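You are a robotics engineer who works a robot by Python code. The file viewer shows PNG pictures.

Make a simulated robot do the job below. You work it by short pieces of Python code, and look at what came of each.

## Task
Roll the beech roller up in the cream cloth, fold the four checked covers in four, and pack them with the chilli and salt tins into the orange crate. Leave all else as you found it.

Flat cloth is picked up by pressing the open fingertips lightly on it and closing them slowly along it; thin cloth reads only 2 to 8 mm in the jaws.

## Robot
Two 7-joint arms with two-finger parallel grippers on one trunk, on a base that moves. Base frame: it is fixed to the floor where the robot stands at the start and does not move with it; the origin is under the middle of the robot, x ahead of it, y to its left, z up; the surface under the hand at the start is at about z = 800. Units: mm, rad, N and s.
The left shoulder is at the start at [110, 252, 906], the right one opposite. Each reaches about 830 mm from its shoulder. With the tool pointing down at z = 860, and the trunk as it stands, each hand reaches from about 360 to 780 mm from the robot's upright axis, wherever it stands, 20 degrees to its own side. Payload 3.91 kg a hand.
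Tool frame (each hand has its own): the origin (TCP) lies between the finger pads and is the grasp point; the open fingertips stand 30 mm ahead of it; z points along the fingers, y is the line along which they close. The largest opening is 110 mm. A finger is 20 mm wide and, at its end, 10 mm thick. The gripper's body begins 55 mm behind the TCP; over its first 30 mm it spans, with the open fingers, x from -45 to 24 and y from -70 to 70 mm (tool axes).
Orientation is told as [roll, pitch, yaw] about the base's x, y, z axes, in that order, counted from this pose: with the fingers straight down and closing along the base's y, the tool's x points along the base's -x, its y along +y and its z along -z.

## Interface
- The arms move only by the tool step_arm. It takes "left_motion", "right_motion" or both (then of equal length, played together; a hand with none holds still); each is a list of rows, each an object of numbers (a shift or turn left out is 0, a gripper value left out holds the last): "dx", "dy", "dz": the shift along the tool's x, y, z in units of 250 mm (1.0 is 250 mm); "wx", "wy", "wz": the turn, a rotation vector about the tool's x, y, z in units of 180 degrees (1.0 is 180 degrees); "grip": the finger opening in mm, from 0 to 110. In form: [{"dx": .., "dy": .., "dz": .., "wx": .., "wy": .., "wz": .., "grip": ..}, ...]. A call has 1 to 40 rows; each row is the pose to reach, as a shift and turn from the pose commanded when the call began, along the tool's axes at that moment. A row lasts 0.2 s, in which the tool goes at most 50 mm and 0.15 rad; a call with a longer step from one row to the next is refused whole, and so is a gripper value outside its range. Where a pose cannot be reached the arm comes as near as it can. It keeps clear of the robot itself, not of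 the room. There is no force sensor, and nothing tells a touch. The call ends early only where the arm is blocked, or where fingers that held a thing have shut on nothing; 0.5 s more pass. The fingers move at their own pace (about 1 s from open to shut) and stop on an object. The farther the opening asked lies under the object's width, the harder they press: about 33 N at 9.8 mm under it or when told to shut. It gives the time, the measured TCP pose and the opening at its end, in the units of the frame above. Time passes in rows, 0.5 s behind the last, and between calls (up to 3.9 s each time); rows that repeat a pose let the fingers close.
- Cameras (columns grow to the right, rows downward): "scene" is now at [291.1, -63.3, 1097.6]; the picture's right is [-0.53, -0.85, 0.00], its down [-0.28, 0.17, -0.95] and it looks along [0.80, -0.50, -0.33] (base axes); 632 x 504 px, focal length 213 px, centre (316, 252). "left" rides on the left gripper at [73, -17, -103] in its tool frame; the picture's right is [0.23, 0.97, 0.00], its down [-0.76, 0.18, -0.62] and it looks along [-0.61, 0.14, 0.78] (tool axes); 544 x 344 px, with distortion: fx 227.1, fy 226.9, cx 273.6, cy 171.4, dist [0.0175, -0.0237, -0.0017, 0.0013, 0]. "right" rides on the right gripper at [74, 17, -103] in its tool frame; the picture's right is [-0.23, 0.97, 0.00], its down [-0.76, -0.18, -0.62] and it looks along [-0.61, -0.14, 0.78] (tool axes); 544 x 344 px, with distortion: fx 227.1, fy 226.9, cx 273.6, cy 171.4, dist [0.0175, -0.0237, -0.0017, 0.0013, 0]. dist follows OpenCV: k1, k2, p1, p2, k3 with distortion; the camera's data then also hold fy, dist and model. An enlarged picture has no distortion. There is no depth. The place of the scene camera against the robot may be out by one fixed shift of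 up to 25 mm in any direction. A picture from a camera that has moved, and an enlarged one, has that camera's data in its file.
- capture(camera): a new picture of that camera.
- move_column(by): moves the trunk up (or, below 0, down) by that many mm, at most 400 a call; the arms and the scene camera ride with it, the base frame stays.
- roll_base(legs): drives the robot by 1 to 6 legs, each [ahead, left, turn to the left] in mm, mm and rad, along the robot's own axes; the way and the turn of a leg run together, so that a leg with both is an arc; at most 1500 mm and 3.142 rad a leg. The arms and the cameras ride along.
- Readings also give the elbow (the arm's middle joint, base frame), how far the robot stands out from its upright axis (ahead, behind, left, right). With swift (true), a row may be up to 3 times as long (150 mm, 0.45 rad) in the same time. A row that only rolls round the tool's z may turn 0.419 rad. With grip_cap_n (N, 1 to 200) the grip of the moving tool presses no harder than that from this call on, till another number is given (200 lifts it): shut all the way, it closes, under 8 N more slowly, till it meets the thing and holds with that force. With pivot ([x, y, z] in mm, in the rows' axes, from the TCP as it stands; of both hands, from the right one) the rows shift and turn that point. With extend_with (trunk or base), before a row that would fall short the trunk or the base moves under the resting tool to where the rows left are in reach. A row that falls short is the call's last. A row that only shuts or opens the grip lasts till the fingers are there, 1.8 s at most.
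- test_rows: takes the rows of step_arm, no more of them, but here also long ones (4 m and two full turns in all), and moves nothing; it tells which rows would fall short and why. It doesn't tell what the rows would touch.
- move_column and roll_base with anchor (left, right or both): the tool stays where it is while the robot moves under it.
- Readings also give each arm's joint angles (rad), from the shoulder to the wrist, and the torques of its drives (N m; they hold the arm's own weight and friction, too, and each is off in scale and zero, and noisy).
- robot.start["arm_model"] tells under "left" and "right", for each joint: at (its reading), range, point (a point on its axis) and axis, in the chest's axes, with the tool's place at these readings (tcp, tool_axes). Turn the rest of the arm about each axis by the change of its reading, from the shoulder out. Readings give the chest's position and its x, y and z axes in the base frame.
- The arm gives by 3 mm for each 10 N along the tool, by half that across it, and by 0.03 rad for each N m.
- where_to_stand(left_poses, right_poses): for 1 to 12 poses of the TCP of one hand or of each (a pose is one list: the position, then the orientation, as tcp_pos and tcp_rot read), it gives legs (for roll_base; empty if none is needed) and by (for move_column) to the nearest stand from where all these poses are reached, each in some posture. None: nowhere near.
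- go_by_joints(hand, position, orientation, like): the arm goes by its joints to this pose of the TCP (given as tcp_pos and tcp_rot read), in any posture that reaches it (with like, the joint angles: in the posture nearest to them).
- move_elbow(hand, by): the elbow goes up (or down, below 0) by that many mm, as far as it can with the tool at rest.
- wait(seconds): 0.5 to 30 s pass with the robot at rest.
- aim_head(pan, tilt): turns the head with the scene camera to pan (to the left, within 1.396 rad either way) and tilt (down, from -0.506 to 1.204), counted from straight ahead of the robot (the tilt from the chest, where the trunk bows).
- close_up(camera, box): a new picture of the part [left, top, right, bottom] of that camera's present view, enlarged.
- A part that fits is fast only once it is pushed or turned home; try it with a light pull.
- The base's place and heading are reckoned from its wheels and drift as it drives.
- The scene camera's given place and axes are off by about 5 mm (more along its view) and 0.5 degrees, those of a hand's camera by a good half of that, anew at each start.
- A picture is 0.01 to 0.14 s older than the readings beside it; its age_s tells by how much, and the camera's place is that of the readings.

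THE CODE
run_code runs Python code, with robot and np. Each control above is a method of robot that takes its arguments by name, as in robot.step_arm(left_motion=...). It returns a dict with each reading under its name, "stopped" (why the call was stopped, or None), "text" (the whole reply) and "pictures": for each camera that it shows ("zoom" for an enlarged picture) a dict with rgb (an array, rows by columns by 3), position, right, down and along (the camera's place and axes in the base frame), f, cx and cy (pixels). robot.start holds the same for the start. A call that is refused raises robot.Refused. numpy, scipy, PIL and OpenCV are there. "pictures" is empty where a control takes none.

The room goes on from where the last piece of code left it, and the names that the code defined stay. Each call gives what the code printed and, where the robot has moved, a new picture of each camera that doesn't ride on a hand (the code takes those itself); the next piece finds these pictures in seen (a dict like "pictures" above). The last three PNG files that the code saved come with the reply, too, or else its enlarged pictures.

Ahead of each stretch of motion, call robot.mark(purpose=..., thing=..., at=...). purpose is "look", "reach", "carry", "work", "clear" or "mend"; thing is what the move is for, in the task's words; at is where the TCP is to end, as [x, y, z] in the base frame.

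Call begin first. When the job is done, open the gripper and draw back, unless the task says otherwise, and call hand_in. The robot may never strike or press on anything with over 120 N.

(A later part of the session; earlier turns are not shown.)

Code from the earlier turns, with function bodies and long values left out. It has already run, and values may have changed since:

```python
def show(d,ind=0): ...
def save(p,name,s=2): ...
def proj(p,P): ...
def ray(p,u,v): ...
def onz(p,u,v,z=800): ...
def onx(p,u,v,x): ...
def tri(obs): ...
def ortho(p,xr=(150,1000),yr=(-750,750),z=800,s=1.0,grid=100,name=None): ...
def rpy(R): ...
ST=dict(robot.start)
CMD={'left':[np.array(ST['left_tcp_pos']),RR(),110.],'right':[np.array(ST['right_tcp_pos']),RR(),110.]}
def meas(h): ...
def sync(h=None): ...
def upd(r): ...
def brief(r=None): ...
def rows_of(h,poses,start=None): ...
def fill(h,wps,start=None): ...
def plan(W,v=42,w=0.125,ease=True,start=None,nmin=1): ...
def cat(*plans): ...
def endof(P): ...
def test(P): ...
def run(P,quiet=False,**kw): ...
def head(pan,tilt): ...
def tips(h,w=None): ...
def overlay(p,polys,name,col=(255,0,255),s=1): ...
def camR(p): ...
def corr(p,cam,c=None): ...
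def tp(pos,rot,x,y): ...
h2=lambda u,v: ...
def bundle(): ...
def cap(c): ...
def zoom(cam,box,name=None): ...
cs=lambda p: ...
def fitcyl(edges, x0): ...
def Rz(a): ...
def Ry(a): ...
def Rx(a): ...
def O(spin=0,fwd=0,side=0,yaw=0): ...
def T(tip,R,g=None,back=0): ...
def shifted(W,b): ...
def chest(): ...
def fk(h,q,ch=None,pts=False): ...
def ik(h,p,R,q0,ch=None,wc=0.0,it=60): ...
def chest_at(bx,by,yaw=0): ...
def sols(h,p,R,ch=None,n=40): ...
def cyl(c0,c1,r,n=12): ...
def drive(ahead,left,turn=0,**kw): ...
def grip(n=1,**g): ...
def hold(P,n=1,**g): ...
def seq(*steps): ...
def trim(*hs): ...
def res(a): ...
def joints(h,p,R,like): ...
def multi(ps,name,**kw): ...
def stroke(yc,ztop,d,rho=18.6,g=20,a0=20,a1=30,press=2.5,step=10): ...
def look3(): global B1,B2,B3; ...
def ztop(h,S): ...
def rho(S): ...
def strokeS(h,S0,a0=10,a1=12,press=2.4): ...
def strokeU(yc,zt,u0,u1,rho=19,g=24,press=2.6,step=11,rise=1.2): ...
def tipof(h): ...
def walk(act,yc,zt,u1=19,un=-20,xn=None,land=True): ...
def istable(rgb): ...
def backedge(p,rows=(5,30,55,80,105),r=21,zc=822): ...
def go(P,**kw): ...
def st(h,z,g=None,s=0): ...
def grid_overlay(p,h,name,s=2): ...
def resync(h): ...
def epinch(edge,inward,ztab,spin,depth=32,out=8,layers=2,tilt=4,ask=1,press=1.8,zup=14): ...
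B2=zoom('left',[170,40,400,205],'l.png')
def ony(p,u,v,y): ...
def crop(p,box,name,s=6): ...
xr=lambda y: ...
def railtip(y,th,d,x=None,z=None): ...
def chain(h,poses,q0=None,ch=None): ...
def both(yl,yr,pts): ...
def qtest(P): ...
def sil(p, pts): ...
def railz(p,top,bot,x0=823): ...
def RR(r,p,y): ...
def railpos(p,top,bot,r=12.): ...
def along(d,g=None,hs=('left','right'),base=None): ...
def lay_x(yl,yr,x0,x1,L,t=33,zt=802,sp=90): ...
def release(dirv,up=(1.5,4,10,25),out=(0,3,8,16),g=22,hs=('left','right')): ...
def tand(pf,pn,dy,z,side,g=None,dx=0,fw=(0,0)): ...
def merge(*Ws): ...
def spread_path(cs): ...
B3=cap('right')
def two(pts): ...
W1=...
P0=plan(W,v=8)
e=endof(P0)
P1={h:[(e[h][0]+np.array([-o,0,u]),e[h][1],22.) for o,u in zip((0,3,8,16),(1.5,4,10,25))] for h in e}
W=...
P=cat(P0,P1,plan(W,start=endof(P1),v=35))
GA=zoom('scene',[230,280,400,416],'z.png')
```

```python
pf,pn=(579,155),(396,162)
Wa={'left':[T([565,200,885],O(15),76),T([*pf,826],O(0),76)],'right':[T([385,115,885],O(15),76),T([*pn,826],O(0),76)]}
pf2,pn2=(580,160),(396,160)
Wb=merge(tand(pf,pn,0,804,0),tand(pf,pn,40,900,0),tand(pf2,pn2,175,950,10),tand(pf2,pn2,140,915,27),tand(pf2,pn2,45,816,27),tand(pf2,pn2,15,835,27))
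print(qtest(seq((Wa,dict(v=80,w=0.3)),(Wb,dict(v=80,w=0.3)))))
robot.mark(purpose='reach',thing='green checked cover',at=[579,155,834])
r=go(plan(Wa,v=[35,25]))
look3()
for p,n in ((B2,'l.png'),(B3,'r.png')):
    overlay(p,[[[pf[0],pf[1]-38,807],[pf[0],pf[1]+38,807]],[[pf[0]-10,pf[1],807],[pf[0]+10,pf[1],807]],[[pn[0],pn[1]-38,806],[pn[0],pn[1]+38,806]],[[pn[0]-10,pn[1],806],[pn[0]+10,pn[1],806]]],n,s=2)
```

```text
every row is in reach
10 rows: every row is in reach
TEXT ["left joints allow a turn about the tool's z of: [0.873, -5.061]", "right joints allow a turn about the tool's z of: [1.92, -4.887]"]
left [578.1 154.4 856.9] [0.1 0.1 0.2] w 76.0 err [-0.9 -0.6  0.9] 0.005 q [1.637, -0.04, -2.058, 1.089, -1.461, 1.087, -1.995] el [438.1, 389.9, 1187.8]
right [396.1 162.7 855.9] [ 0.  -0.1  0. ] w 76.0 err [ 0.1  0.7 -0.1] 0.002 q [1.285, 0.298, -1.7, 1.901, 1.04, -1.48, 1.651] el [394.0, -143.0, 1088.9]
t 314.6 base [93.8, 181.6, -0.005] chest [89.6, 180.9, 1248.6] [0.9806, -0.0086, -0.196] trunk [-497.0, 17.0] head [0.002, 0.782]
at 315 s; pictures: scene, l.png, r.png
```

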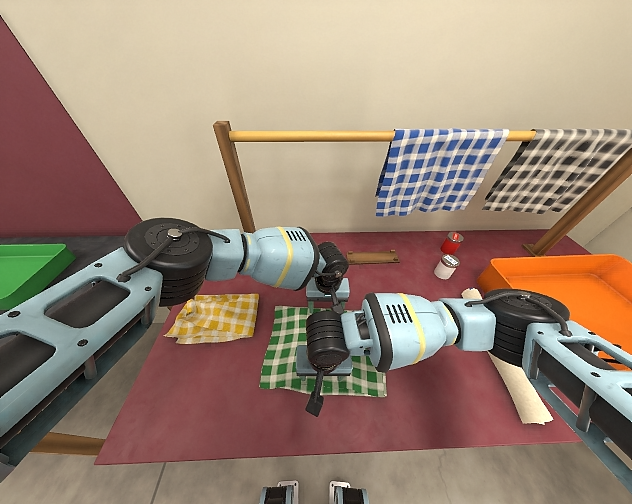

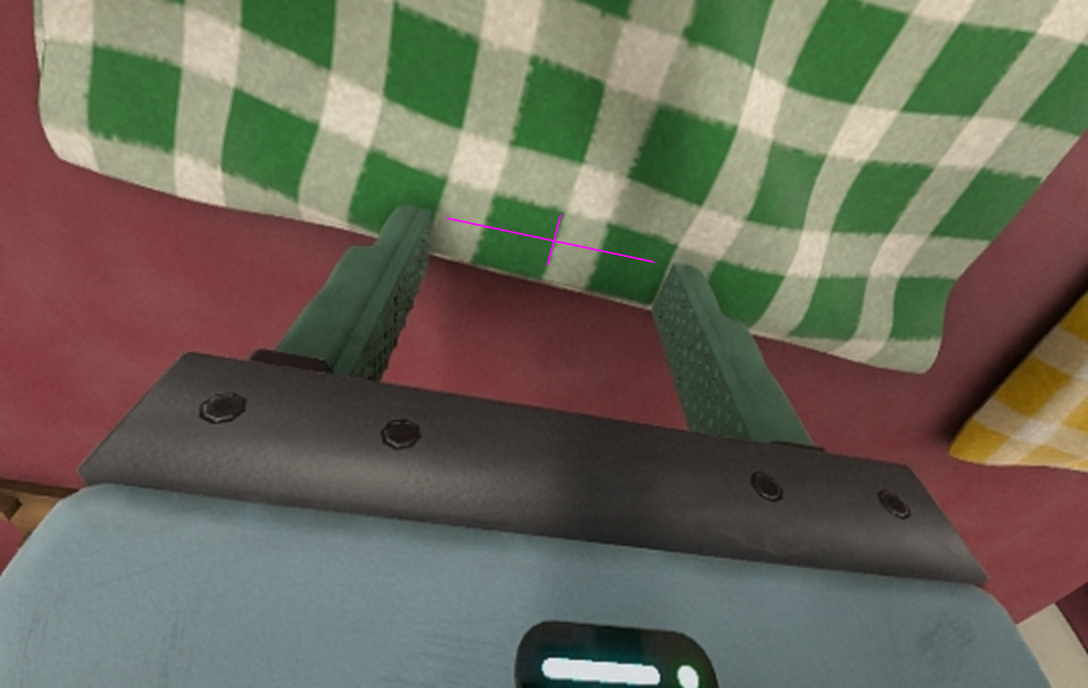

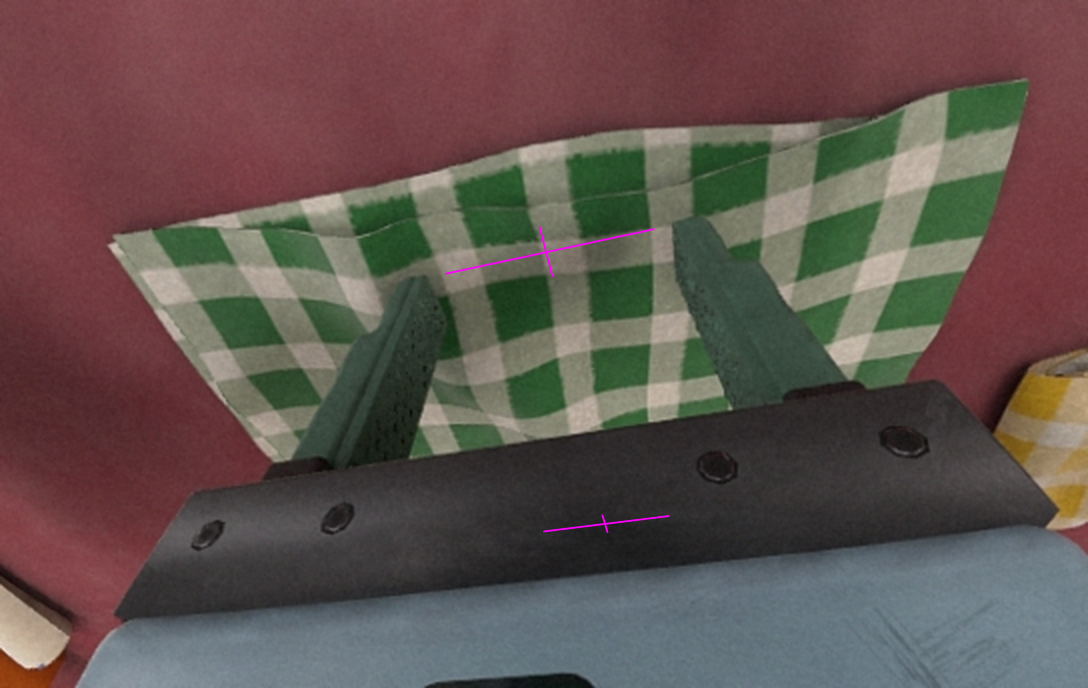

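```python
trim('left','right')
pf,pn=(579,155),(392,161)
W={'left':[T([*pf,809],O(0),76),T([*pf,804],O(0),76)],'right':[T([*pn,807],O(0),76),T([*pn,800],O(0),76)]}
r=go(plan(W,v=[12,4]))
```

```text
5 rows: every row is in reach
TEXT ["left joints allow a turn about the tool's z of: [0.873, -5.061]", "right joints allow a turn about the tool's z of: [2.269, -4.887]"]
left [580.3 155.9 836.5] [ 0.2 -0.1  0.3] w 76.0 err [1.3 0.9 2.5] 0.006 q [1.587, -0.061, -2.068, 1.019, -1.47, 1.068, -2.026] el [432.9, 383.2, 1172.8]
right [392.3 160.4 832.8] [-0.4 -0.2  0.1] w 76.2 err [ 0.3 -0.6  2.8] 0.008 q [1.258, 0.293, -1.742, 1.864, 1.005, -1.435, 1.644] el [389.0, -141.1, 1082.1]
t 315.9 base [93.8, 181.6, -0.005] chest [88.5, 181.2, 1249.3] [0.9812, -0.0086, -0.1928] trunk [-497.0, 17.0] head [0.002, 0.782]
at 316 s; pictures: scene
```

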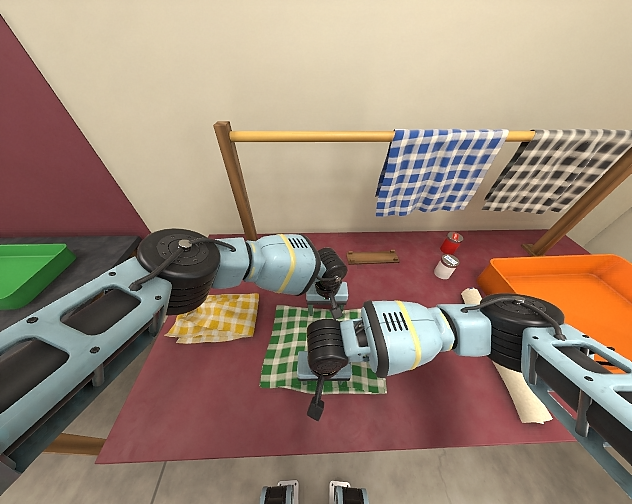

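```python
gs=[68,59,50,41,32,23,14,1,1,1]
zs=[-0.2,-0.4,-0.6,-0.4,-0.2,0,0.2,0.4,0.7,1.0]
P={h:[(CMD[h][0]+np.array([0,0,z]),CMD[h][1],float(g)) for g,z in zip(gs,zs)] for h in ('left','right')}
r=run(P)
look3()
```

```text
TEXT ["left joints allow a turn about the tool's z of: [0.873, -5.061]", "right joints allow a turn about the tool's z of: [2.269, -4.887]"]
left [579.5 154.9 836.7] [-0.1 -0.1  0. ] w 4.8 err [ 0.5 -0.1  1.7] 0.003 q [1.59, -0.058, -2.066, 1.03, -1.473, 1.061, -2.026] el [434.1, 384.9, 1173.0]
right [392.8 161.  832.9] [ 0.1 -0.1  0.3] w 3.6 err [0.8 0.  1.9] 0.006 q [1.257, 0.295, -1.738, 1.864, 1.007, -1.429, 1.637] el [389.0, -142.1, 1081.0]
t 324.6 base [93.8, 181.6, -0.005] chest [89.0, 181.2, 1249.0] [0.9809, -0.0087, -0.1941] trunk [-497.0, 17.0] head [0.002, 0.782]
at 325 s; pictures: scene, l.png, r.png
```

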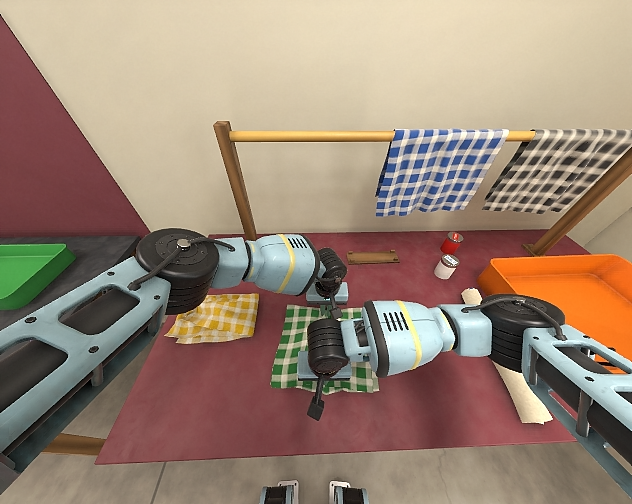

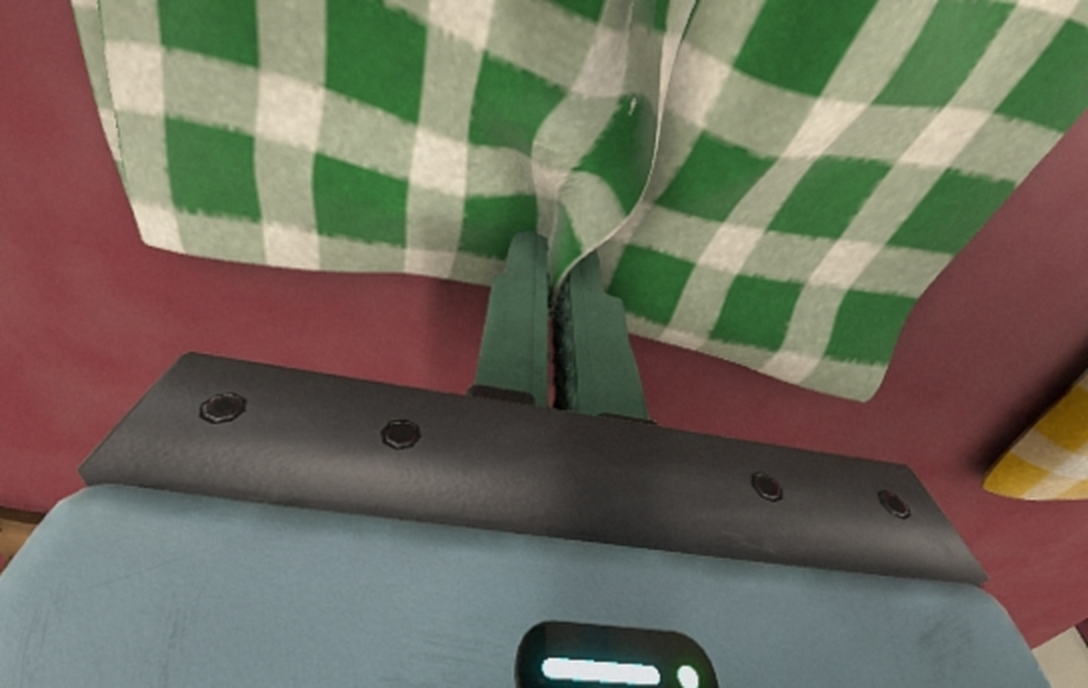

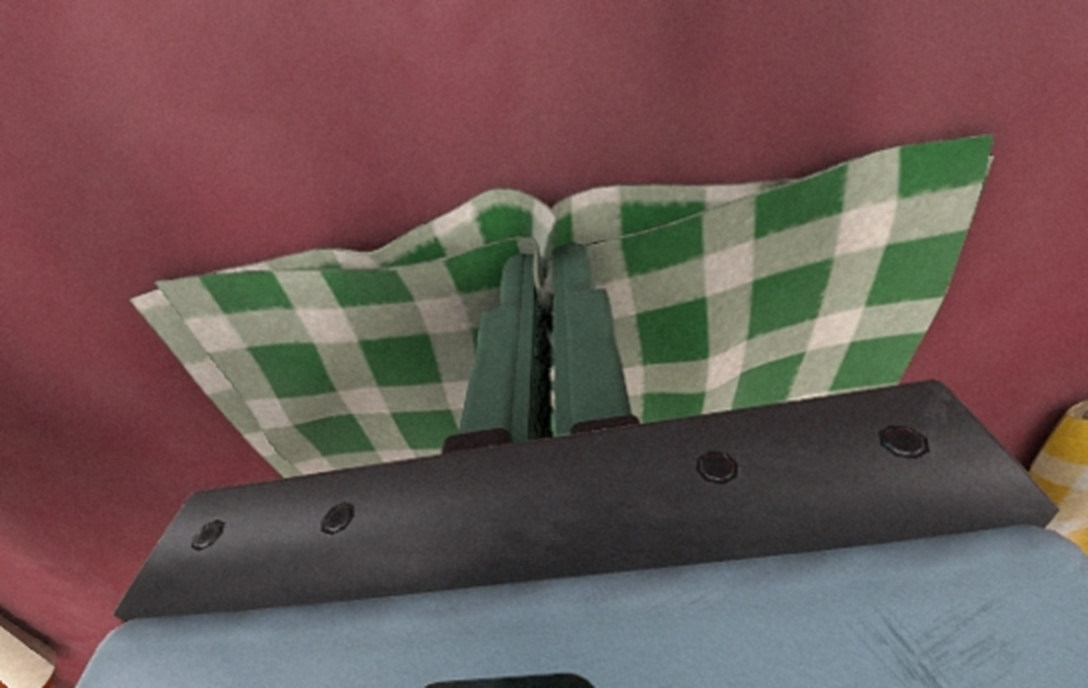

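```python
robot.mark(purpose='work',thing='green checked cover',at=[580,200,950])
cur={h:tipof(h) for h in ('left','right')}
W={'left':[T([579,155,815],O(0)),T([579,157,848],O(0))],'right':[T([392,161,812],O(0)),T([392,161,845],O(0))]}
r=go(plan(W,v=[8,14]))
look3()
GC=zoom('right',[190,60,350,170],'z.png')
```

```text
5 rows: every row is in reach
TEXT ["left joints allow a turn about the tool's z of: [0.873, -5.061]", "right joints allow a turn about the tool's z of: [1.745, -4.887]"]
left [579.7 157.9 877.5] [-0.1 -0.1  0.1] w 4.6 err [ 0.7  0.9 -0.5] 0.003 q [1.674, -0.012, -2.039, 1.141, -1.457, 1.108, -1.983] el [440.9, 398.9, 1201.0]
right [392.5 160.6 875.2] [-0.1  0.   0.2] w 3.6 err [ 0.5 -0.4  0.2] 0.004 q [1.309, 0.309, -1.681, 1.95, 1.073, -1.511, 1.669] el [397.1, -146.0, 1098.0]
t 326.1 base [93.8, 181.6, -0.005] chest [89.6, 181.0, 1249.0] [0.9808, -0.0086, -0.1946] trunk [-497.0, 17.0] head [0.002, 0.782]
at 326 s; pictures: scene, l.png, r.png, z.png
```

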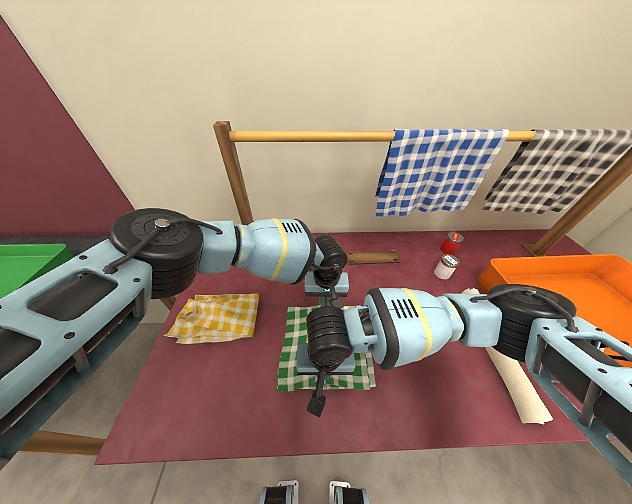

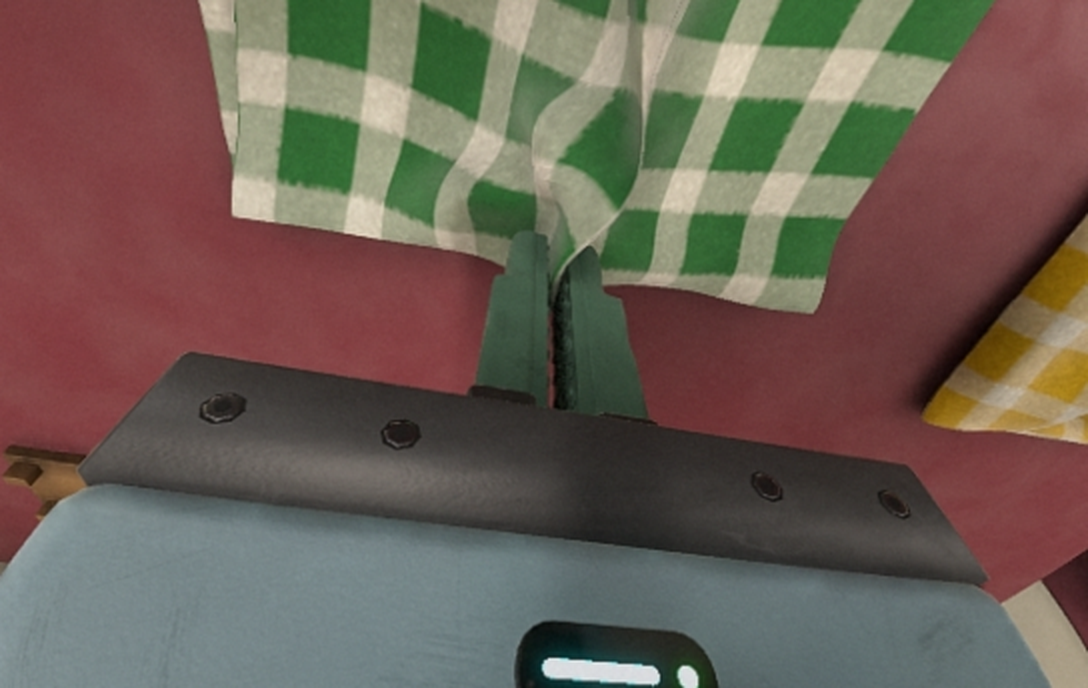

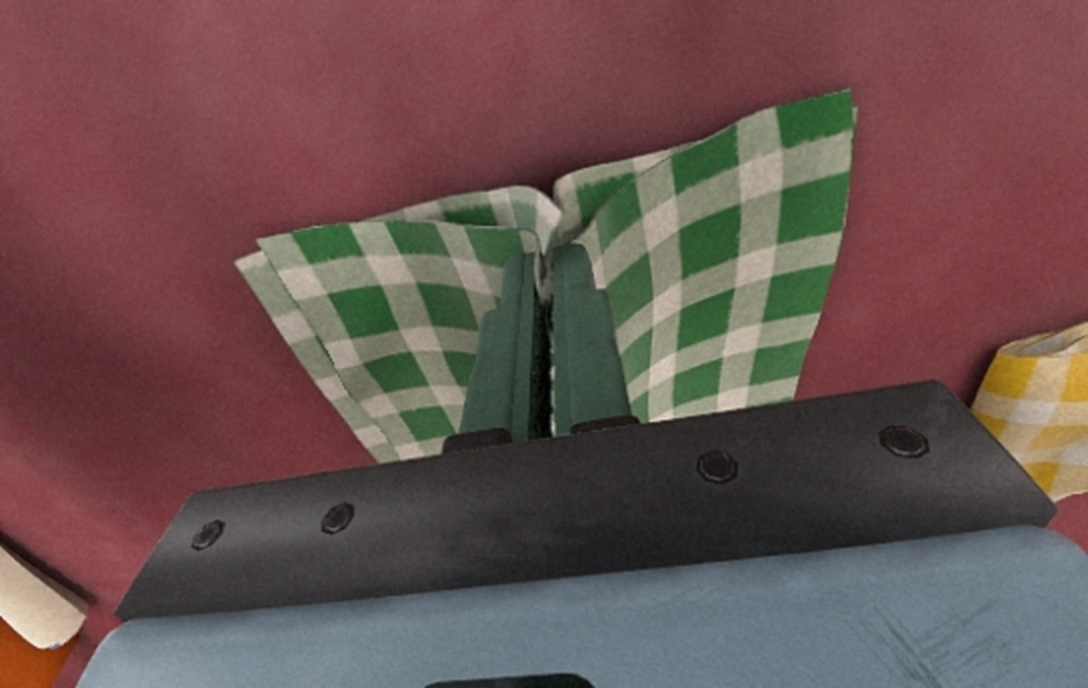

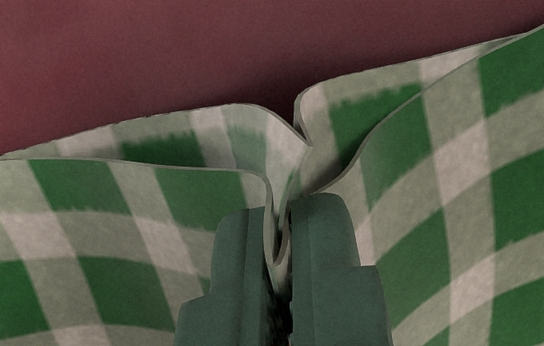

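```python
pf2,pn2=(580,160),(392,160)
W=merge(tand(pf2,pn2,2,900,0),tand(pf2,pn2,22,950,2))
r=go(plan(W,v=[18,18]))
look3()
```

```text
7 rows: every row is in reach
TEXT ["left joints allow a turn about the tool's z of: [1.047, -5.236]", "right joints allow a turn about the tool's z of: [1.396, -4.712]"]
left [579.9 181.4 979.9] [ 1.7 -0.2  0. ] w 4.6 err [-0.1  0.4 -0.3] 0.006 q [1.887, 0.096, -1.983, 1.342, -1.37, 1.239, -1.944] el [444.9, 434.1, 1272.1]
right [392.1 181.  979. ] [ 1.6 -0.1  0.2] w 3.6 err [ 0.1  0.  -0.2] 0.008 q [1.454, 0.262, -1.522, 2.049, 1.278, -1.653, 1.752] el [419.9, -130.9, 1143.9]
t 328.1 base [93.8, 181.6, -0.005] chest [90.1, 180.9, 1248.6] [0.9804, -0.0086, -0.1967] trunk [-497.0, 17.0] head [0.002, 0.782]
at 329 s; pictures: scene, l.png, r.png
```

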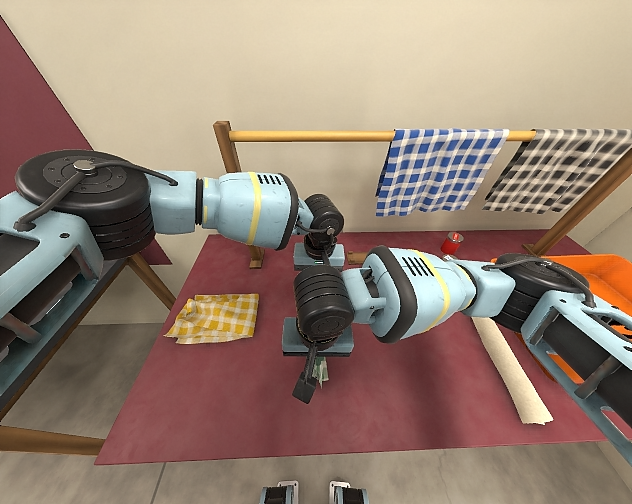

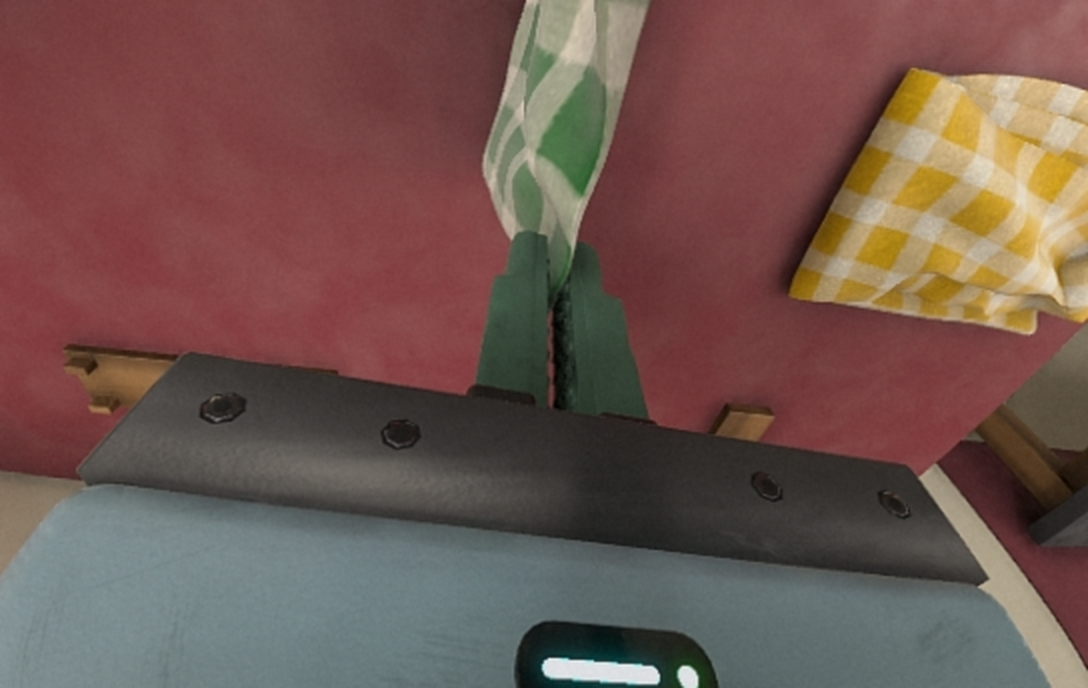

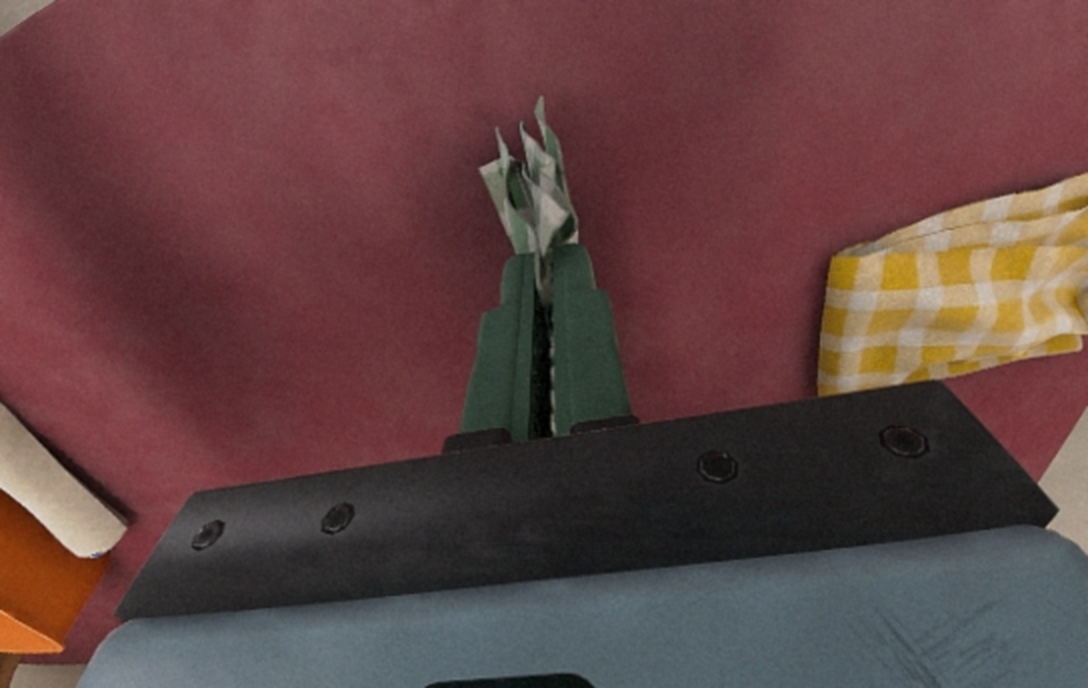

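```python
ZT={'left':804.0,'right':800.5}
def lay_y(pf,pn,y0,sgn,L,tilt=27,zb=802,extra=18,sp=(0,0)):
    # sgn: direction of travel in y; hem lands near y0; L hanging length under the tips
    pts=[(y0-sgn*10,L+24,0.45),(y0+sgn*8,L+3,0.65),(y0+sgn*(0.25*L+12),0.80*L,0.9),(y0+sgn*(0.62*L+extra*0.8),0.43*L,1),(y0+sgn*(L+extra-12),14,1)]
    return {h:[T([p[0],y+p[1],zb+z+ZT[h]-802],O(s,0,-sgn*tilt*k)) for y,z,k in pts] for h,p,s in (('left',pf,sp[0]),('right',pn,sp[1]))}
Wl=merge(tand(pf2,pn2,110,958,6),lay_y((580,0),(392,0),347,-1,124))
robot.mark(purpose='work',thing='green checked cover',at=[580,203,843])
r=go(plan(Wl,v=[28,22,16,18,20,16]))
look3()
```

```text
20 rows: every row is in reach
TEXT ["left joints allow a turn about the tool's z of: [0.873, -5.061]", "right joints allow a turn about the tool's z of: [2.269, -5.76]"]
left [580.6 203.8 844.7] [26.9 -0.1  0. ] w 4.8 err [ 0.6  0.4 -0. ] 0.003 q [1.546, -0.202, -2.115, 0.826, -1.616, 1.477, -2.019] el [420.2, 338.0, 1159.9]
right [392.5 203.3 840.7] [26.6 -0.1  0.3] w 3.6 err [ 0.5 -0.1 -0.5] 0.009 q [1.136, 0.431, -1.637, 1.927, 0.934, -1.012, 1.527] el [359.1, -184.9, 1058.2]
t 333.5 base [93.8, 181.6, -0.005] chest [89.6, 181.0, 1248.9] [0.9808, -0.0086, -0.195] trunk [-497.0, 17.0] head [0.002, 0.782]
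at 334 s; pictures: scene, l.png, r.png
```

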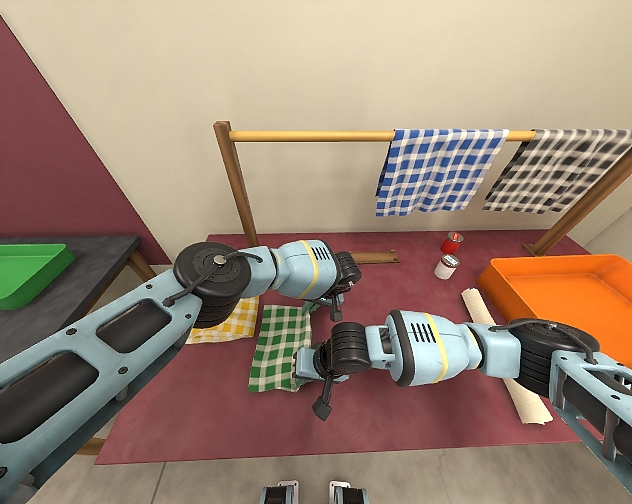

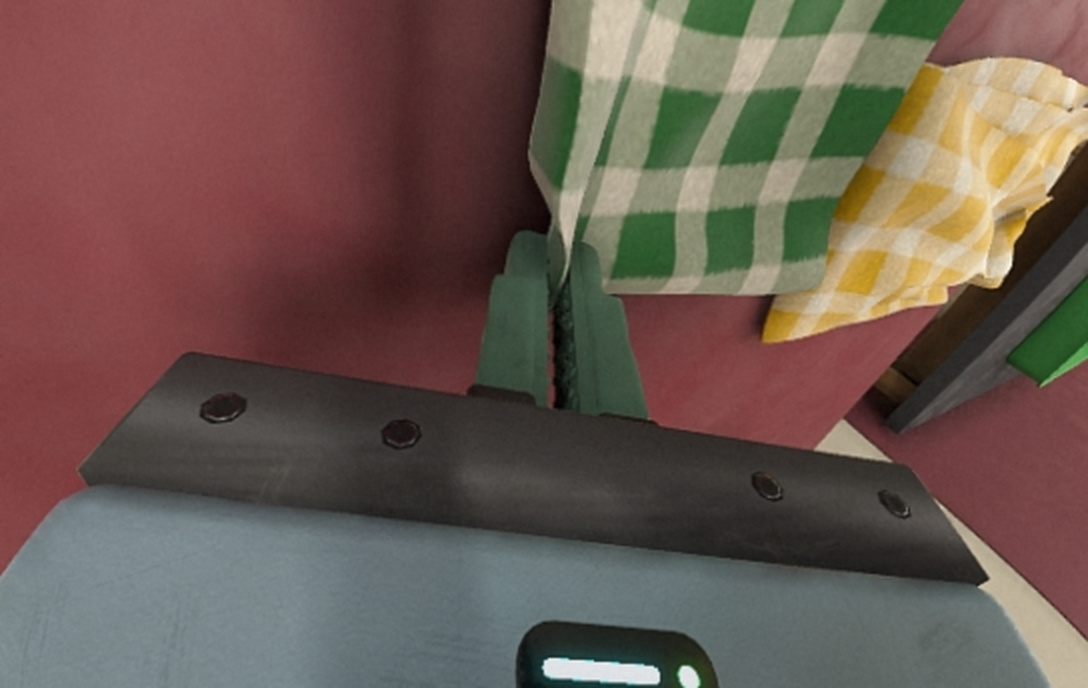

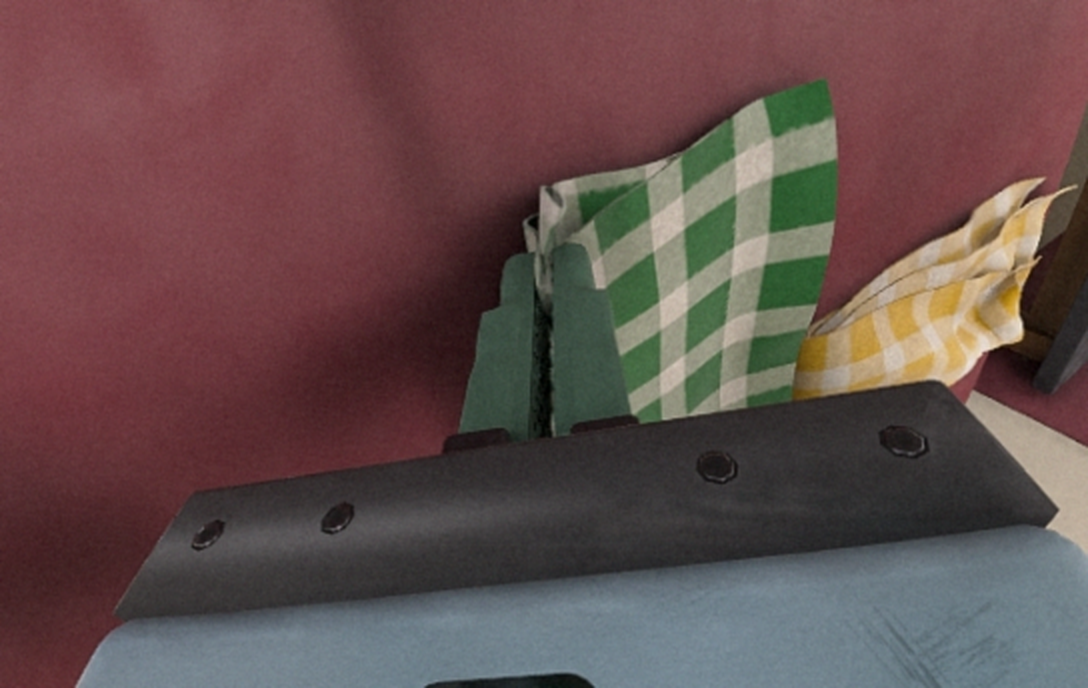

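```python
def letgo_y(sgn,tilt=27,g=24,sp=(0,0)):
    out={}
    for h,s in zip(('left','right'),sp):
        t=CMD[h][0]+30*CMD[h][1][:,2]
        out[h]=[T(t+np.array([0,sgn*o,u]),O(s,0,-sgn*tilt*k),g) for o,u,k in ((2,0.5,1),(8,1,0.95),(18,2,0.85),(30,5,0.72),(40,16,0.55),(42,40,0.35))]
    return out
P1=letgo_y(-1)
W={'left':[T([590,250,925],O(30,5),45),T([640,330,1060],O(70,30),50)],
   'right':[T([410,100,915],O(30,5),45),T([560,20,1050],O(70,30),50)]}
P=cat(P1,plan(W,start=endof(P1),v=40))
robot.mark(purpose='clear',thing='green checked cover',at=[625,330,1086])
r=go(P)
B1=cap('scene')
GA=zoom('scene',[225,285,365,397],'z.png')
ortho(GA,xr=(330,680),yr=(120,480),z=810,s=2.2,grid=50,name='o.png');
```

```text
19 rows: every row is in reach
TEXT ["left joints allow a turn about the tool's z of: [2.443, -4.363]", "right joints allow a turn about the tool's z of: [3.142, -3.491]"]
left [ 624.9  330.5 1085.7] [-28.7  -9.9  72.7] w 49.8 err [-0.1  0.5 -0.3] 0.005 q [2.012, 0.625, -1.864, 1.864, -1.948, 1.22, -0.567] el [393.0, 602.0, 1305.9]
right [ 545.5   20.1 1076.7] [-28.8  -9.8  72.5] w 49.6 err [0.5 0.1 0.7] 0.006 q [1.861, 0.742, -1.689, 2.162, 1.068, -1.419, 0.248] el [370.1, -275.9, 1265.9]
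t 337.9 base [93.8, 181.6, -0.005] chest [89.8, 181.0, 1248.7] [0.9806, -0.0086, -0.1958] trunk [-497.0, 17.0] head [0.002, 0.782]
at 338 s; pictures: scene, z.png, o.png
```

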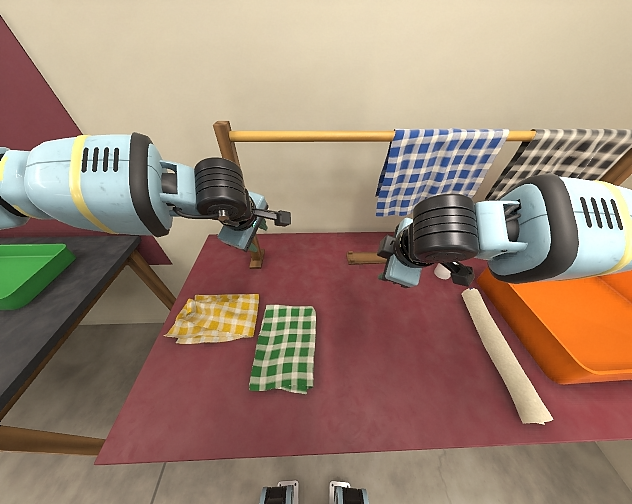

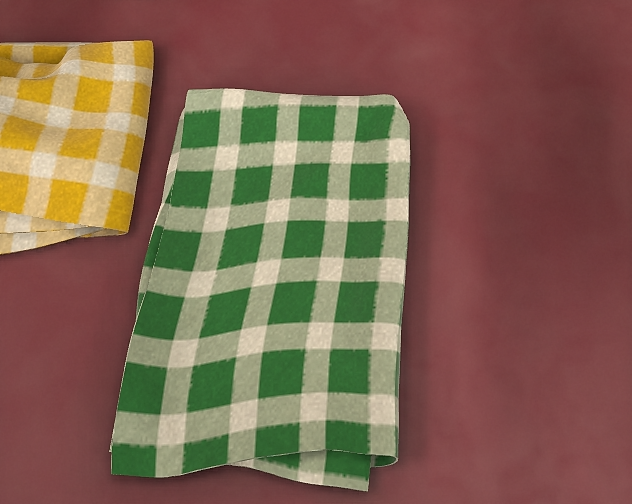

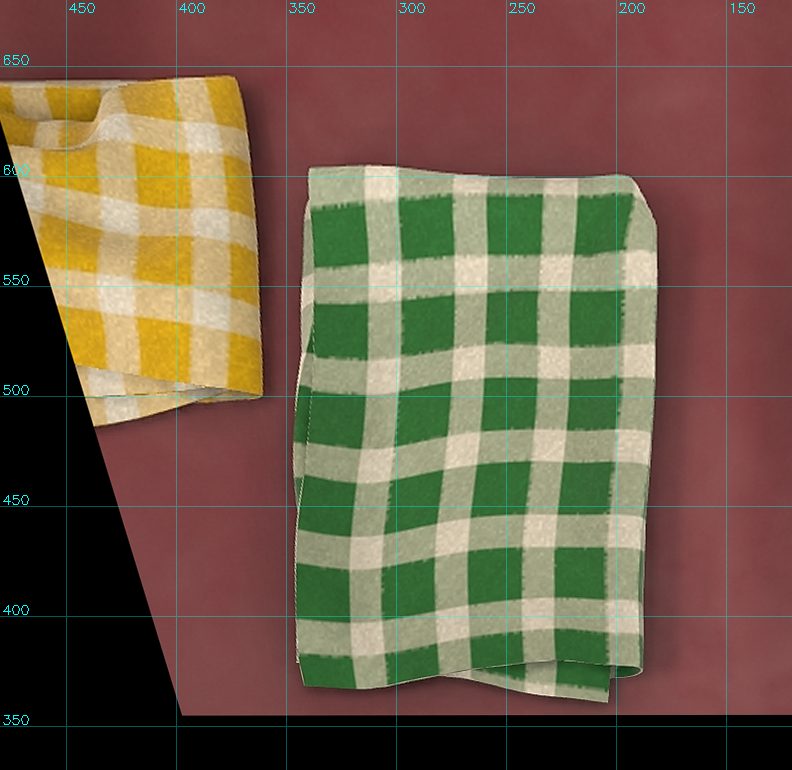

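```python
robot.mark(purpose='reach',thing='blue checked cover',at=[795,-25,1248])
r=drive(0,-332,0.005)
B1=cap('scene')
GA=zoom('scene',[235,105,405,241],'z.png')
print(ST['robot x, y, heading'],tipof('left'),tipof('right'),CMD['left'][0],meas('left')[0])
```

```text
left [ 620.5    1.9 1085.7] [-28.7 -10.   72.9] w 49.8 err [ 0.   0.4 -0.3] 0.005 q [2.012, 0.625, -1.864, 1.864, -1.948, 1.22, -0.569] el [388.0, 272.1, 1306.0]
right [ 542.3 -308.8 1076.4] [-28.8  -9.8  72.7] w 49.6 err [0.1 0.1 0.4] 0.007 q [1.859, 0.742, -1.689, 2.162, 1.068, -1.419, 0.25] el [369.0, -606.0, 1266.0]
t 341.3 base [84.4, -147.4, -0.002] chest [86.1, -150.4, 1248.6] [0.9806, -0.0032, -0.1958] trunk [-497.0, 17.0] head [0.002, 0.782]
[84.4, -147.4, -0.002] [ 635.5    1.6 1060. ] [ 557.2 -308.8 1050. ] [ 620.5    1.5 1086. ] [ 620.5    1.9 1085.7]
at 341 s; pictures: scene, z.png
```

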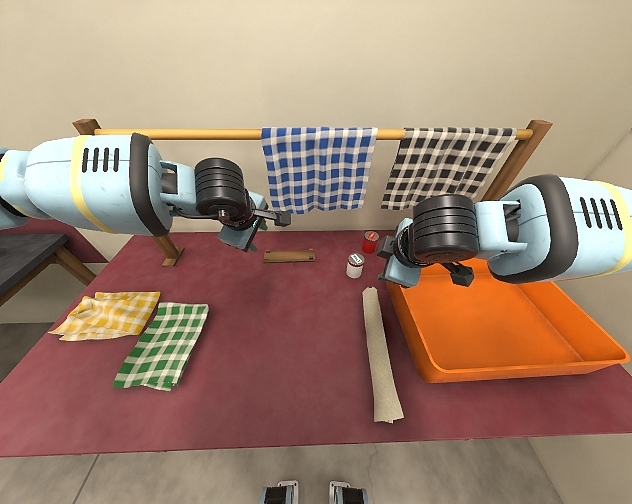

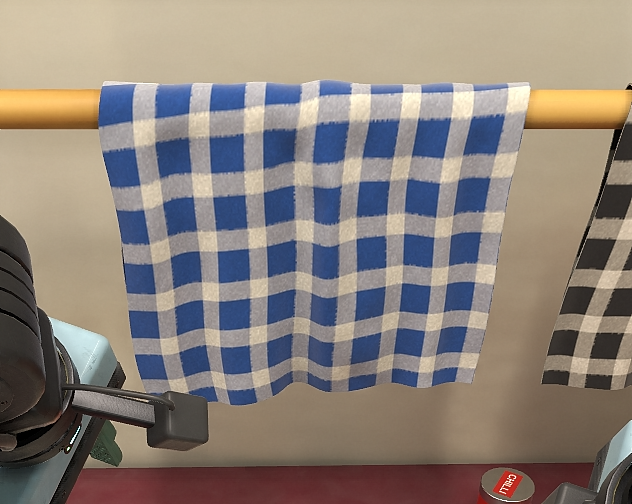

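```python
GB=zoom('scene',[230,112,290,160],'z1.png')
GC=zoom('scene',[360,112,420,160],'z2.png')
for nm,(u,v) in dict(L=(100,105),R=(529,105),BL=(150,405),BR=(471,382),BM=(320,390)).items(): print(nm,onx(GA,u,v,813).round(0))
print('salt',onz(B1,356,259,878).round(0),'cradle',onz(B1,264,262,806).round(0),onz(B1,315,261,806).round(0))
print('green',onz(B1,114,387,810).round(0),onz(B1,208,305,810).round(0),'roll',onz(B1,388,421,815).round(0),onz(B1,370,289,820).round(0))
```

```text
L [ 813.   -9. 1250.]
R [ 813. -295. 1253.]
BL [ 813.  -12. 1011.]
BR [ 813. -291. 1038.]
BM [ 813. -161. 1028.]
salt [ 742. -285.  878.] cradle [790.  54. 806.] [ 798. -143.  806.]
green [369. 342. 810.] [597. 198. 810.] roll [ 307. -309.  815.] [ 658. -330.  820.]
at 341 s; pictures: z1.png, z2.png
```

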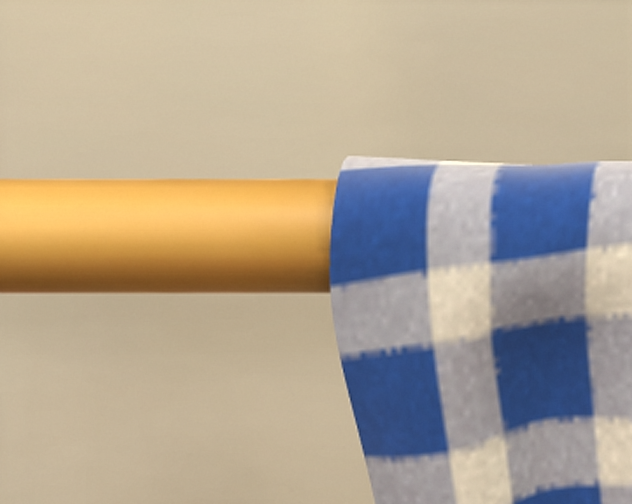

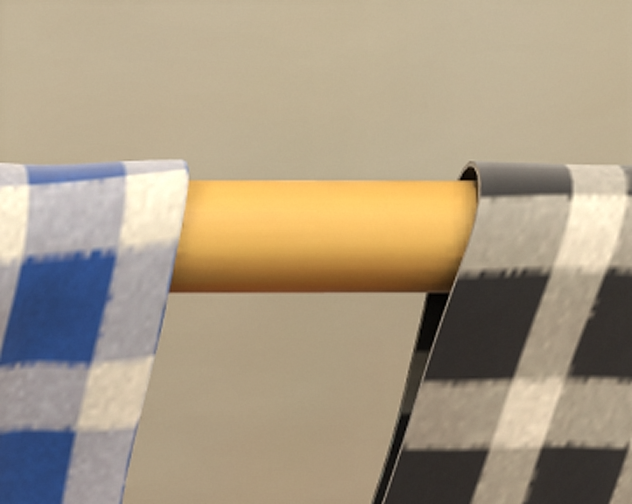

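```python
r=drive(62,0,0)
def ax(th): return np.array([np.sin(np.radians(th)),0,-np.cos(np.radians(th))])
thL,thR=78,28
yL,yR=-23,-281
cL=np.array([822-0.022*yL,yL,1244.5]); cR=np.array([823-0.022*yR,yR,1242.])
W={'left':[T([715,-12,1170],O(82,55),50),T(cL-55*ax(thL),O(90,thL),48)],
   'right':[T([710,-292,1235],O(85,30),50),T(cR-55*ax(thR),O(90,thR),48)]}
P=plan(W,v=[38,26])
W2={'left':[T(cL+4*ax(thL),O(90,thL),44)],'right':[T(cR+4*ax(thR),O(90,thR),44)]}
print(qtest(seq((W,dict(v=80,w=.3)),(W2,dict(v=80,w=.3)))))
print([ (w[0]+30*w[1][:,2]).round(0) for w in P['right']])
```

```text
left [ 681.7    1.7 1086.7] [-28.8 -10.   73. ] w 49.8 err [0.1 0.5 0.7] 0.006 q [2.012, 0.625, -1.864, 1.864, -1.946, 1.22, -0.569] el [448.9, 270.8, 1306.0]
right [ 603.9 -309.1 1077.1] [-28.8  -9.8  72.8] w 49.6 err [0.4 0.2 1.1] 0.006 q [1.861, 0.742, -1.689, 2.162, 1.068, -1.419, 0.25] el [431.0, -607.0, 1265.8]
t 342.9 base [148.6, -151.3, 0.002] chest [147.3, -151.0, 1249.0] [0.9809, -0.0028, -0.1946] trunk [-497.0, 17.0] head [0.002, 0.782]
every row is in reach
[array([ 626., -307., 1074.]), array([ 641., -304., 1115.]), array([ 656., -301., 1152.]), array([ 673., -298., 1184.]), array([ 690., -295., 1212.]), array([ 709., -292., 1234.]), array([ 728., -289., 1251.]), array([ 748., -287., 1267.]), array([ 770., -284., 1280.]), array([ 793., -282., 1288.]), array([ 803., -281., 1291.])]
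at 343 s; pictures: scene
```

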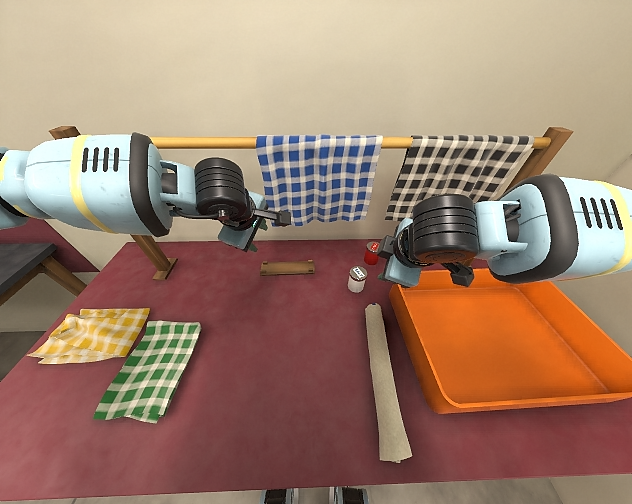

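```python
r=go(P)
look3()
def railovl(p,y0,y1,x0,z,name):
    o=np.array(p['position'],float); polys=[]
    for sg in (1,-1):
        pl=[]
        for y in np.linspace(y0,y1,8):
            c=np.array([x0-0.022*y,y,z]); d=np.array([c[0]-o[0],c[2]-o[2]]); d/=np.linalg.norm(d)
            pl.append(c+sg*12*np.array([-d[1],0,d[0]]))
        polys.append(pl)
    overlay(p,polys,name,s=2)
railovl(B2,-60,100,822,1244.5,'l.png'); railovl(B3,-350,-200,823,1242,'r.png')
```

```text
11 rows: every row is in reach
TEXT ["left joints allow a turn about the tool's z of: [3.665, -3.142]", "right joints allow a turn about the tool's z of: [3.84, -2.094]"]
left [ 740.1  -23.3 1262.9] [-78.1  -0.1  90.2] w 49.8 err [ 0.7 -0.3  0.7] 0.004 q [2.079, 0.602, -1.768, 1.951, -2.723, 1.302, 0.054] el [447.8, 265.1, 1328.9]
right [ 790.1 -280.9 1318.3] [-28.1   0.   89.8] w 49.6 err [0.8 0.1 1.2] 0.004 q [2.164, 0.243, -1.511, 0.942, 1.477, -1.548, -0.871] el [471.0, -455.0, 1375.0]
t 345.5 base [148.8, -151.3, 0.002] chest [148.6, -151.0, 1249.0] [0.9808, -0.0028, -0.195] trunk [-497.0, 17.0] head [0.002, 0.782]
at 345 s; pictures: scene, l.png, r.png
```

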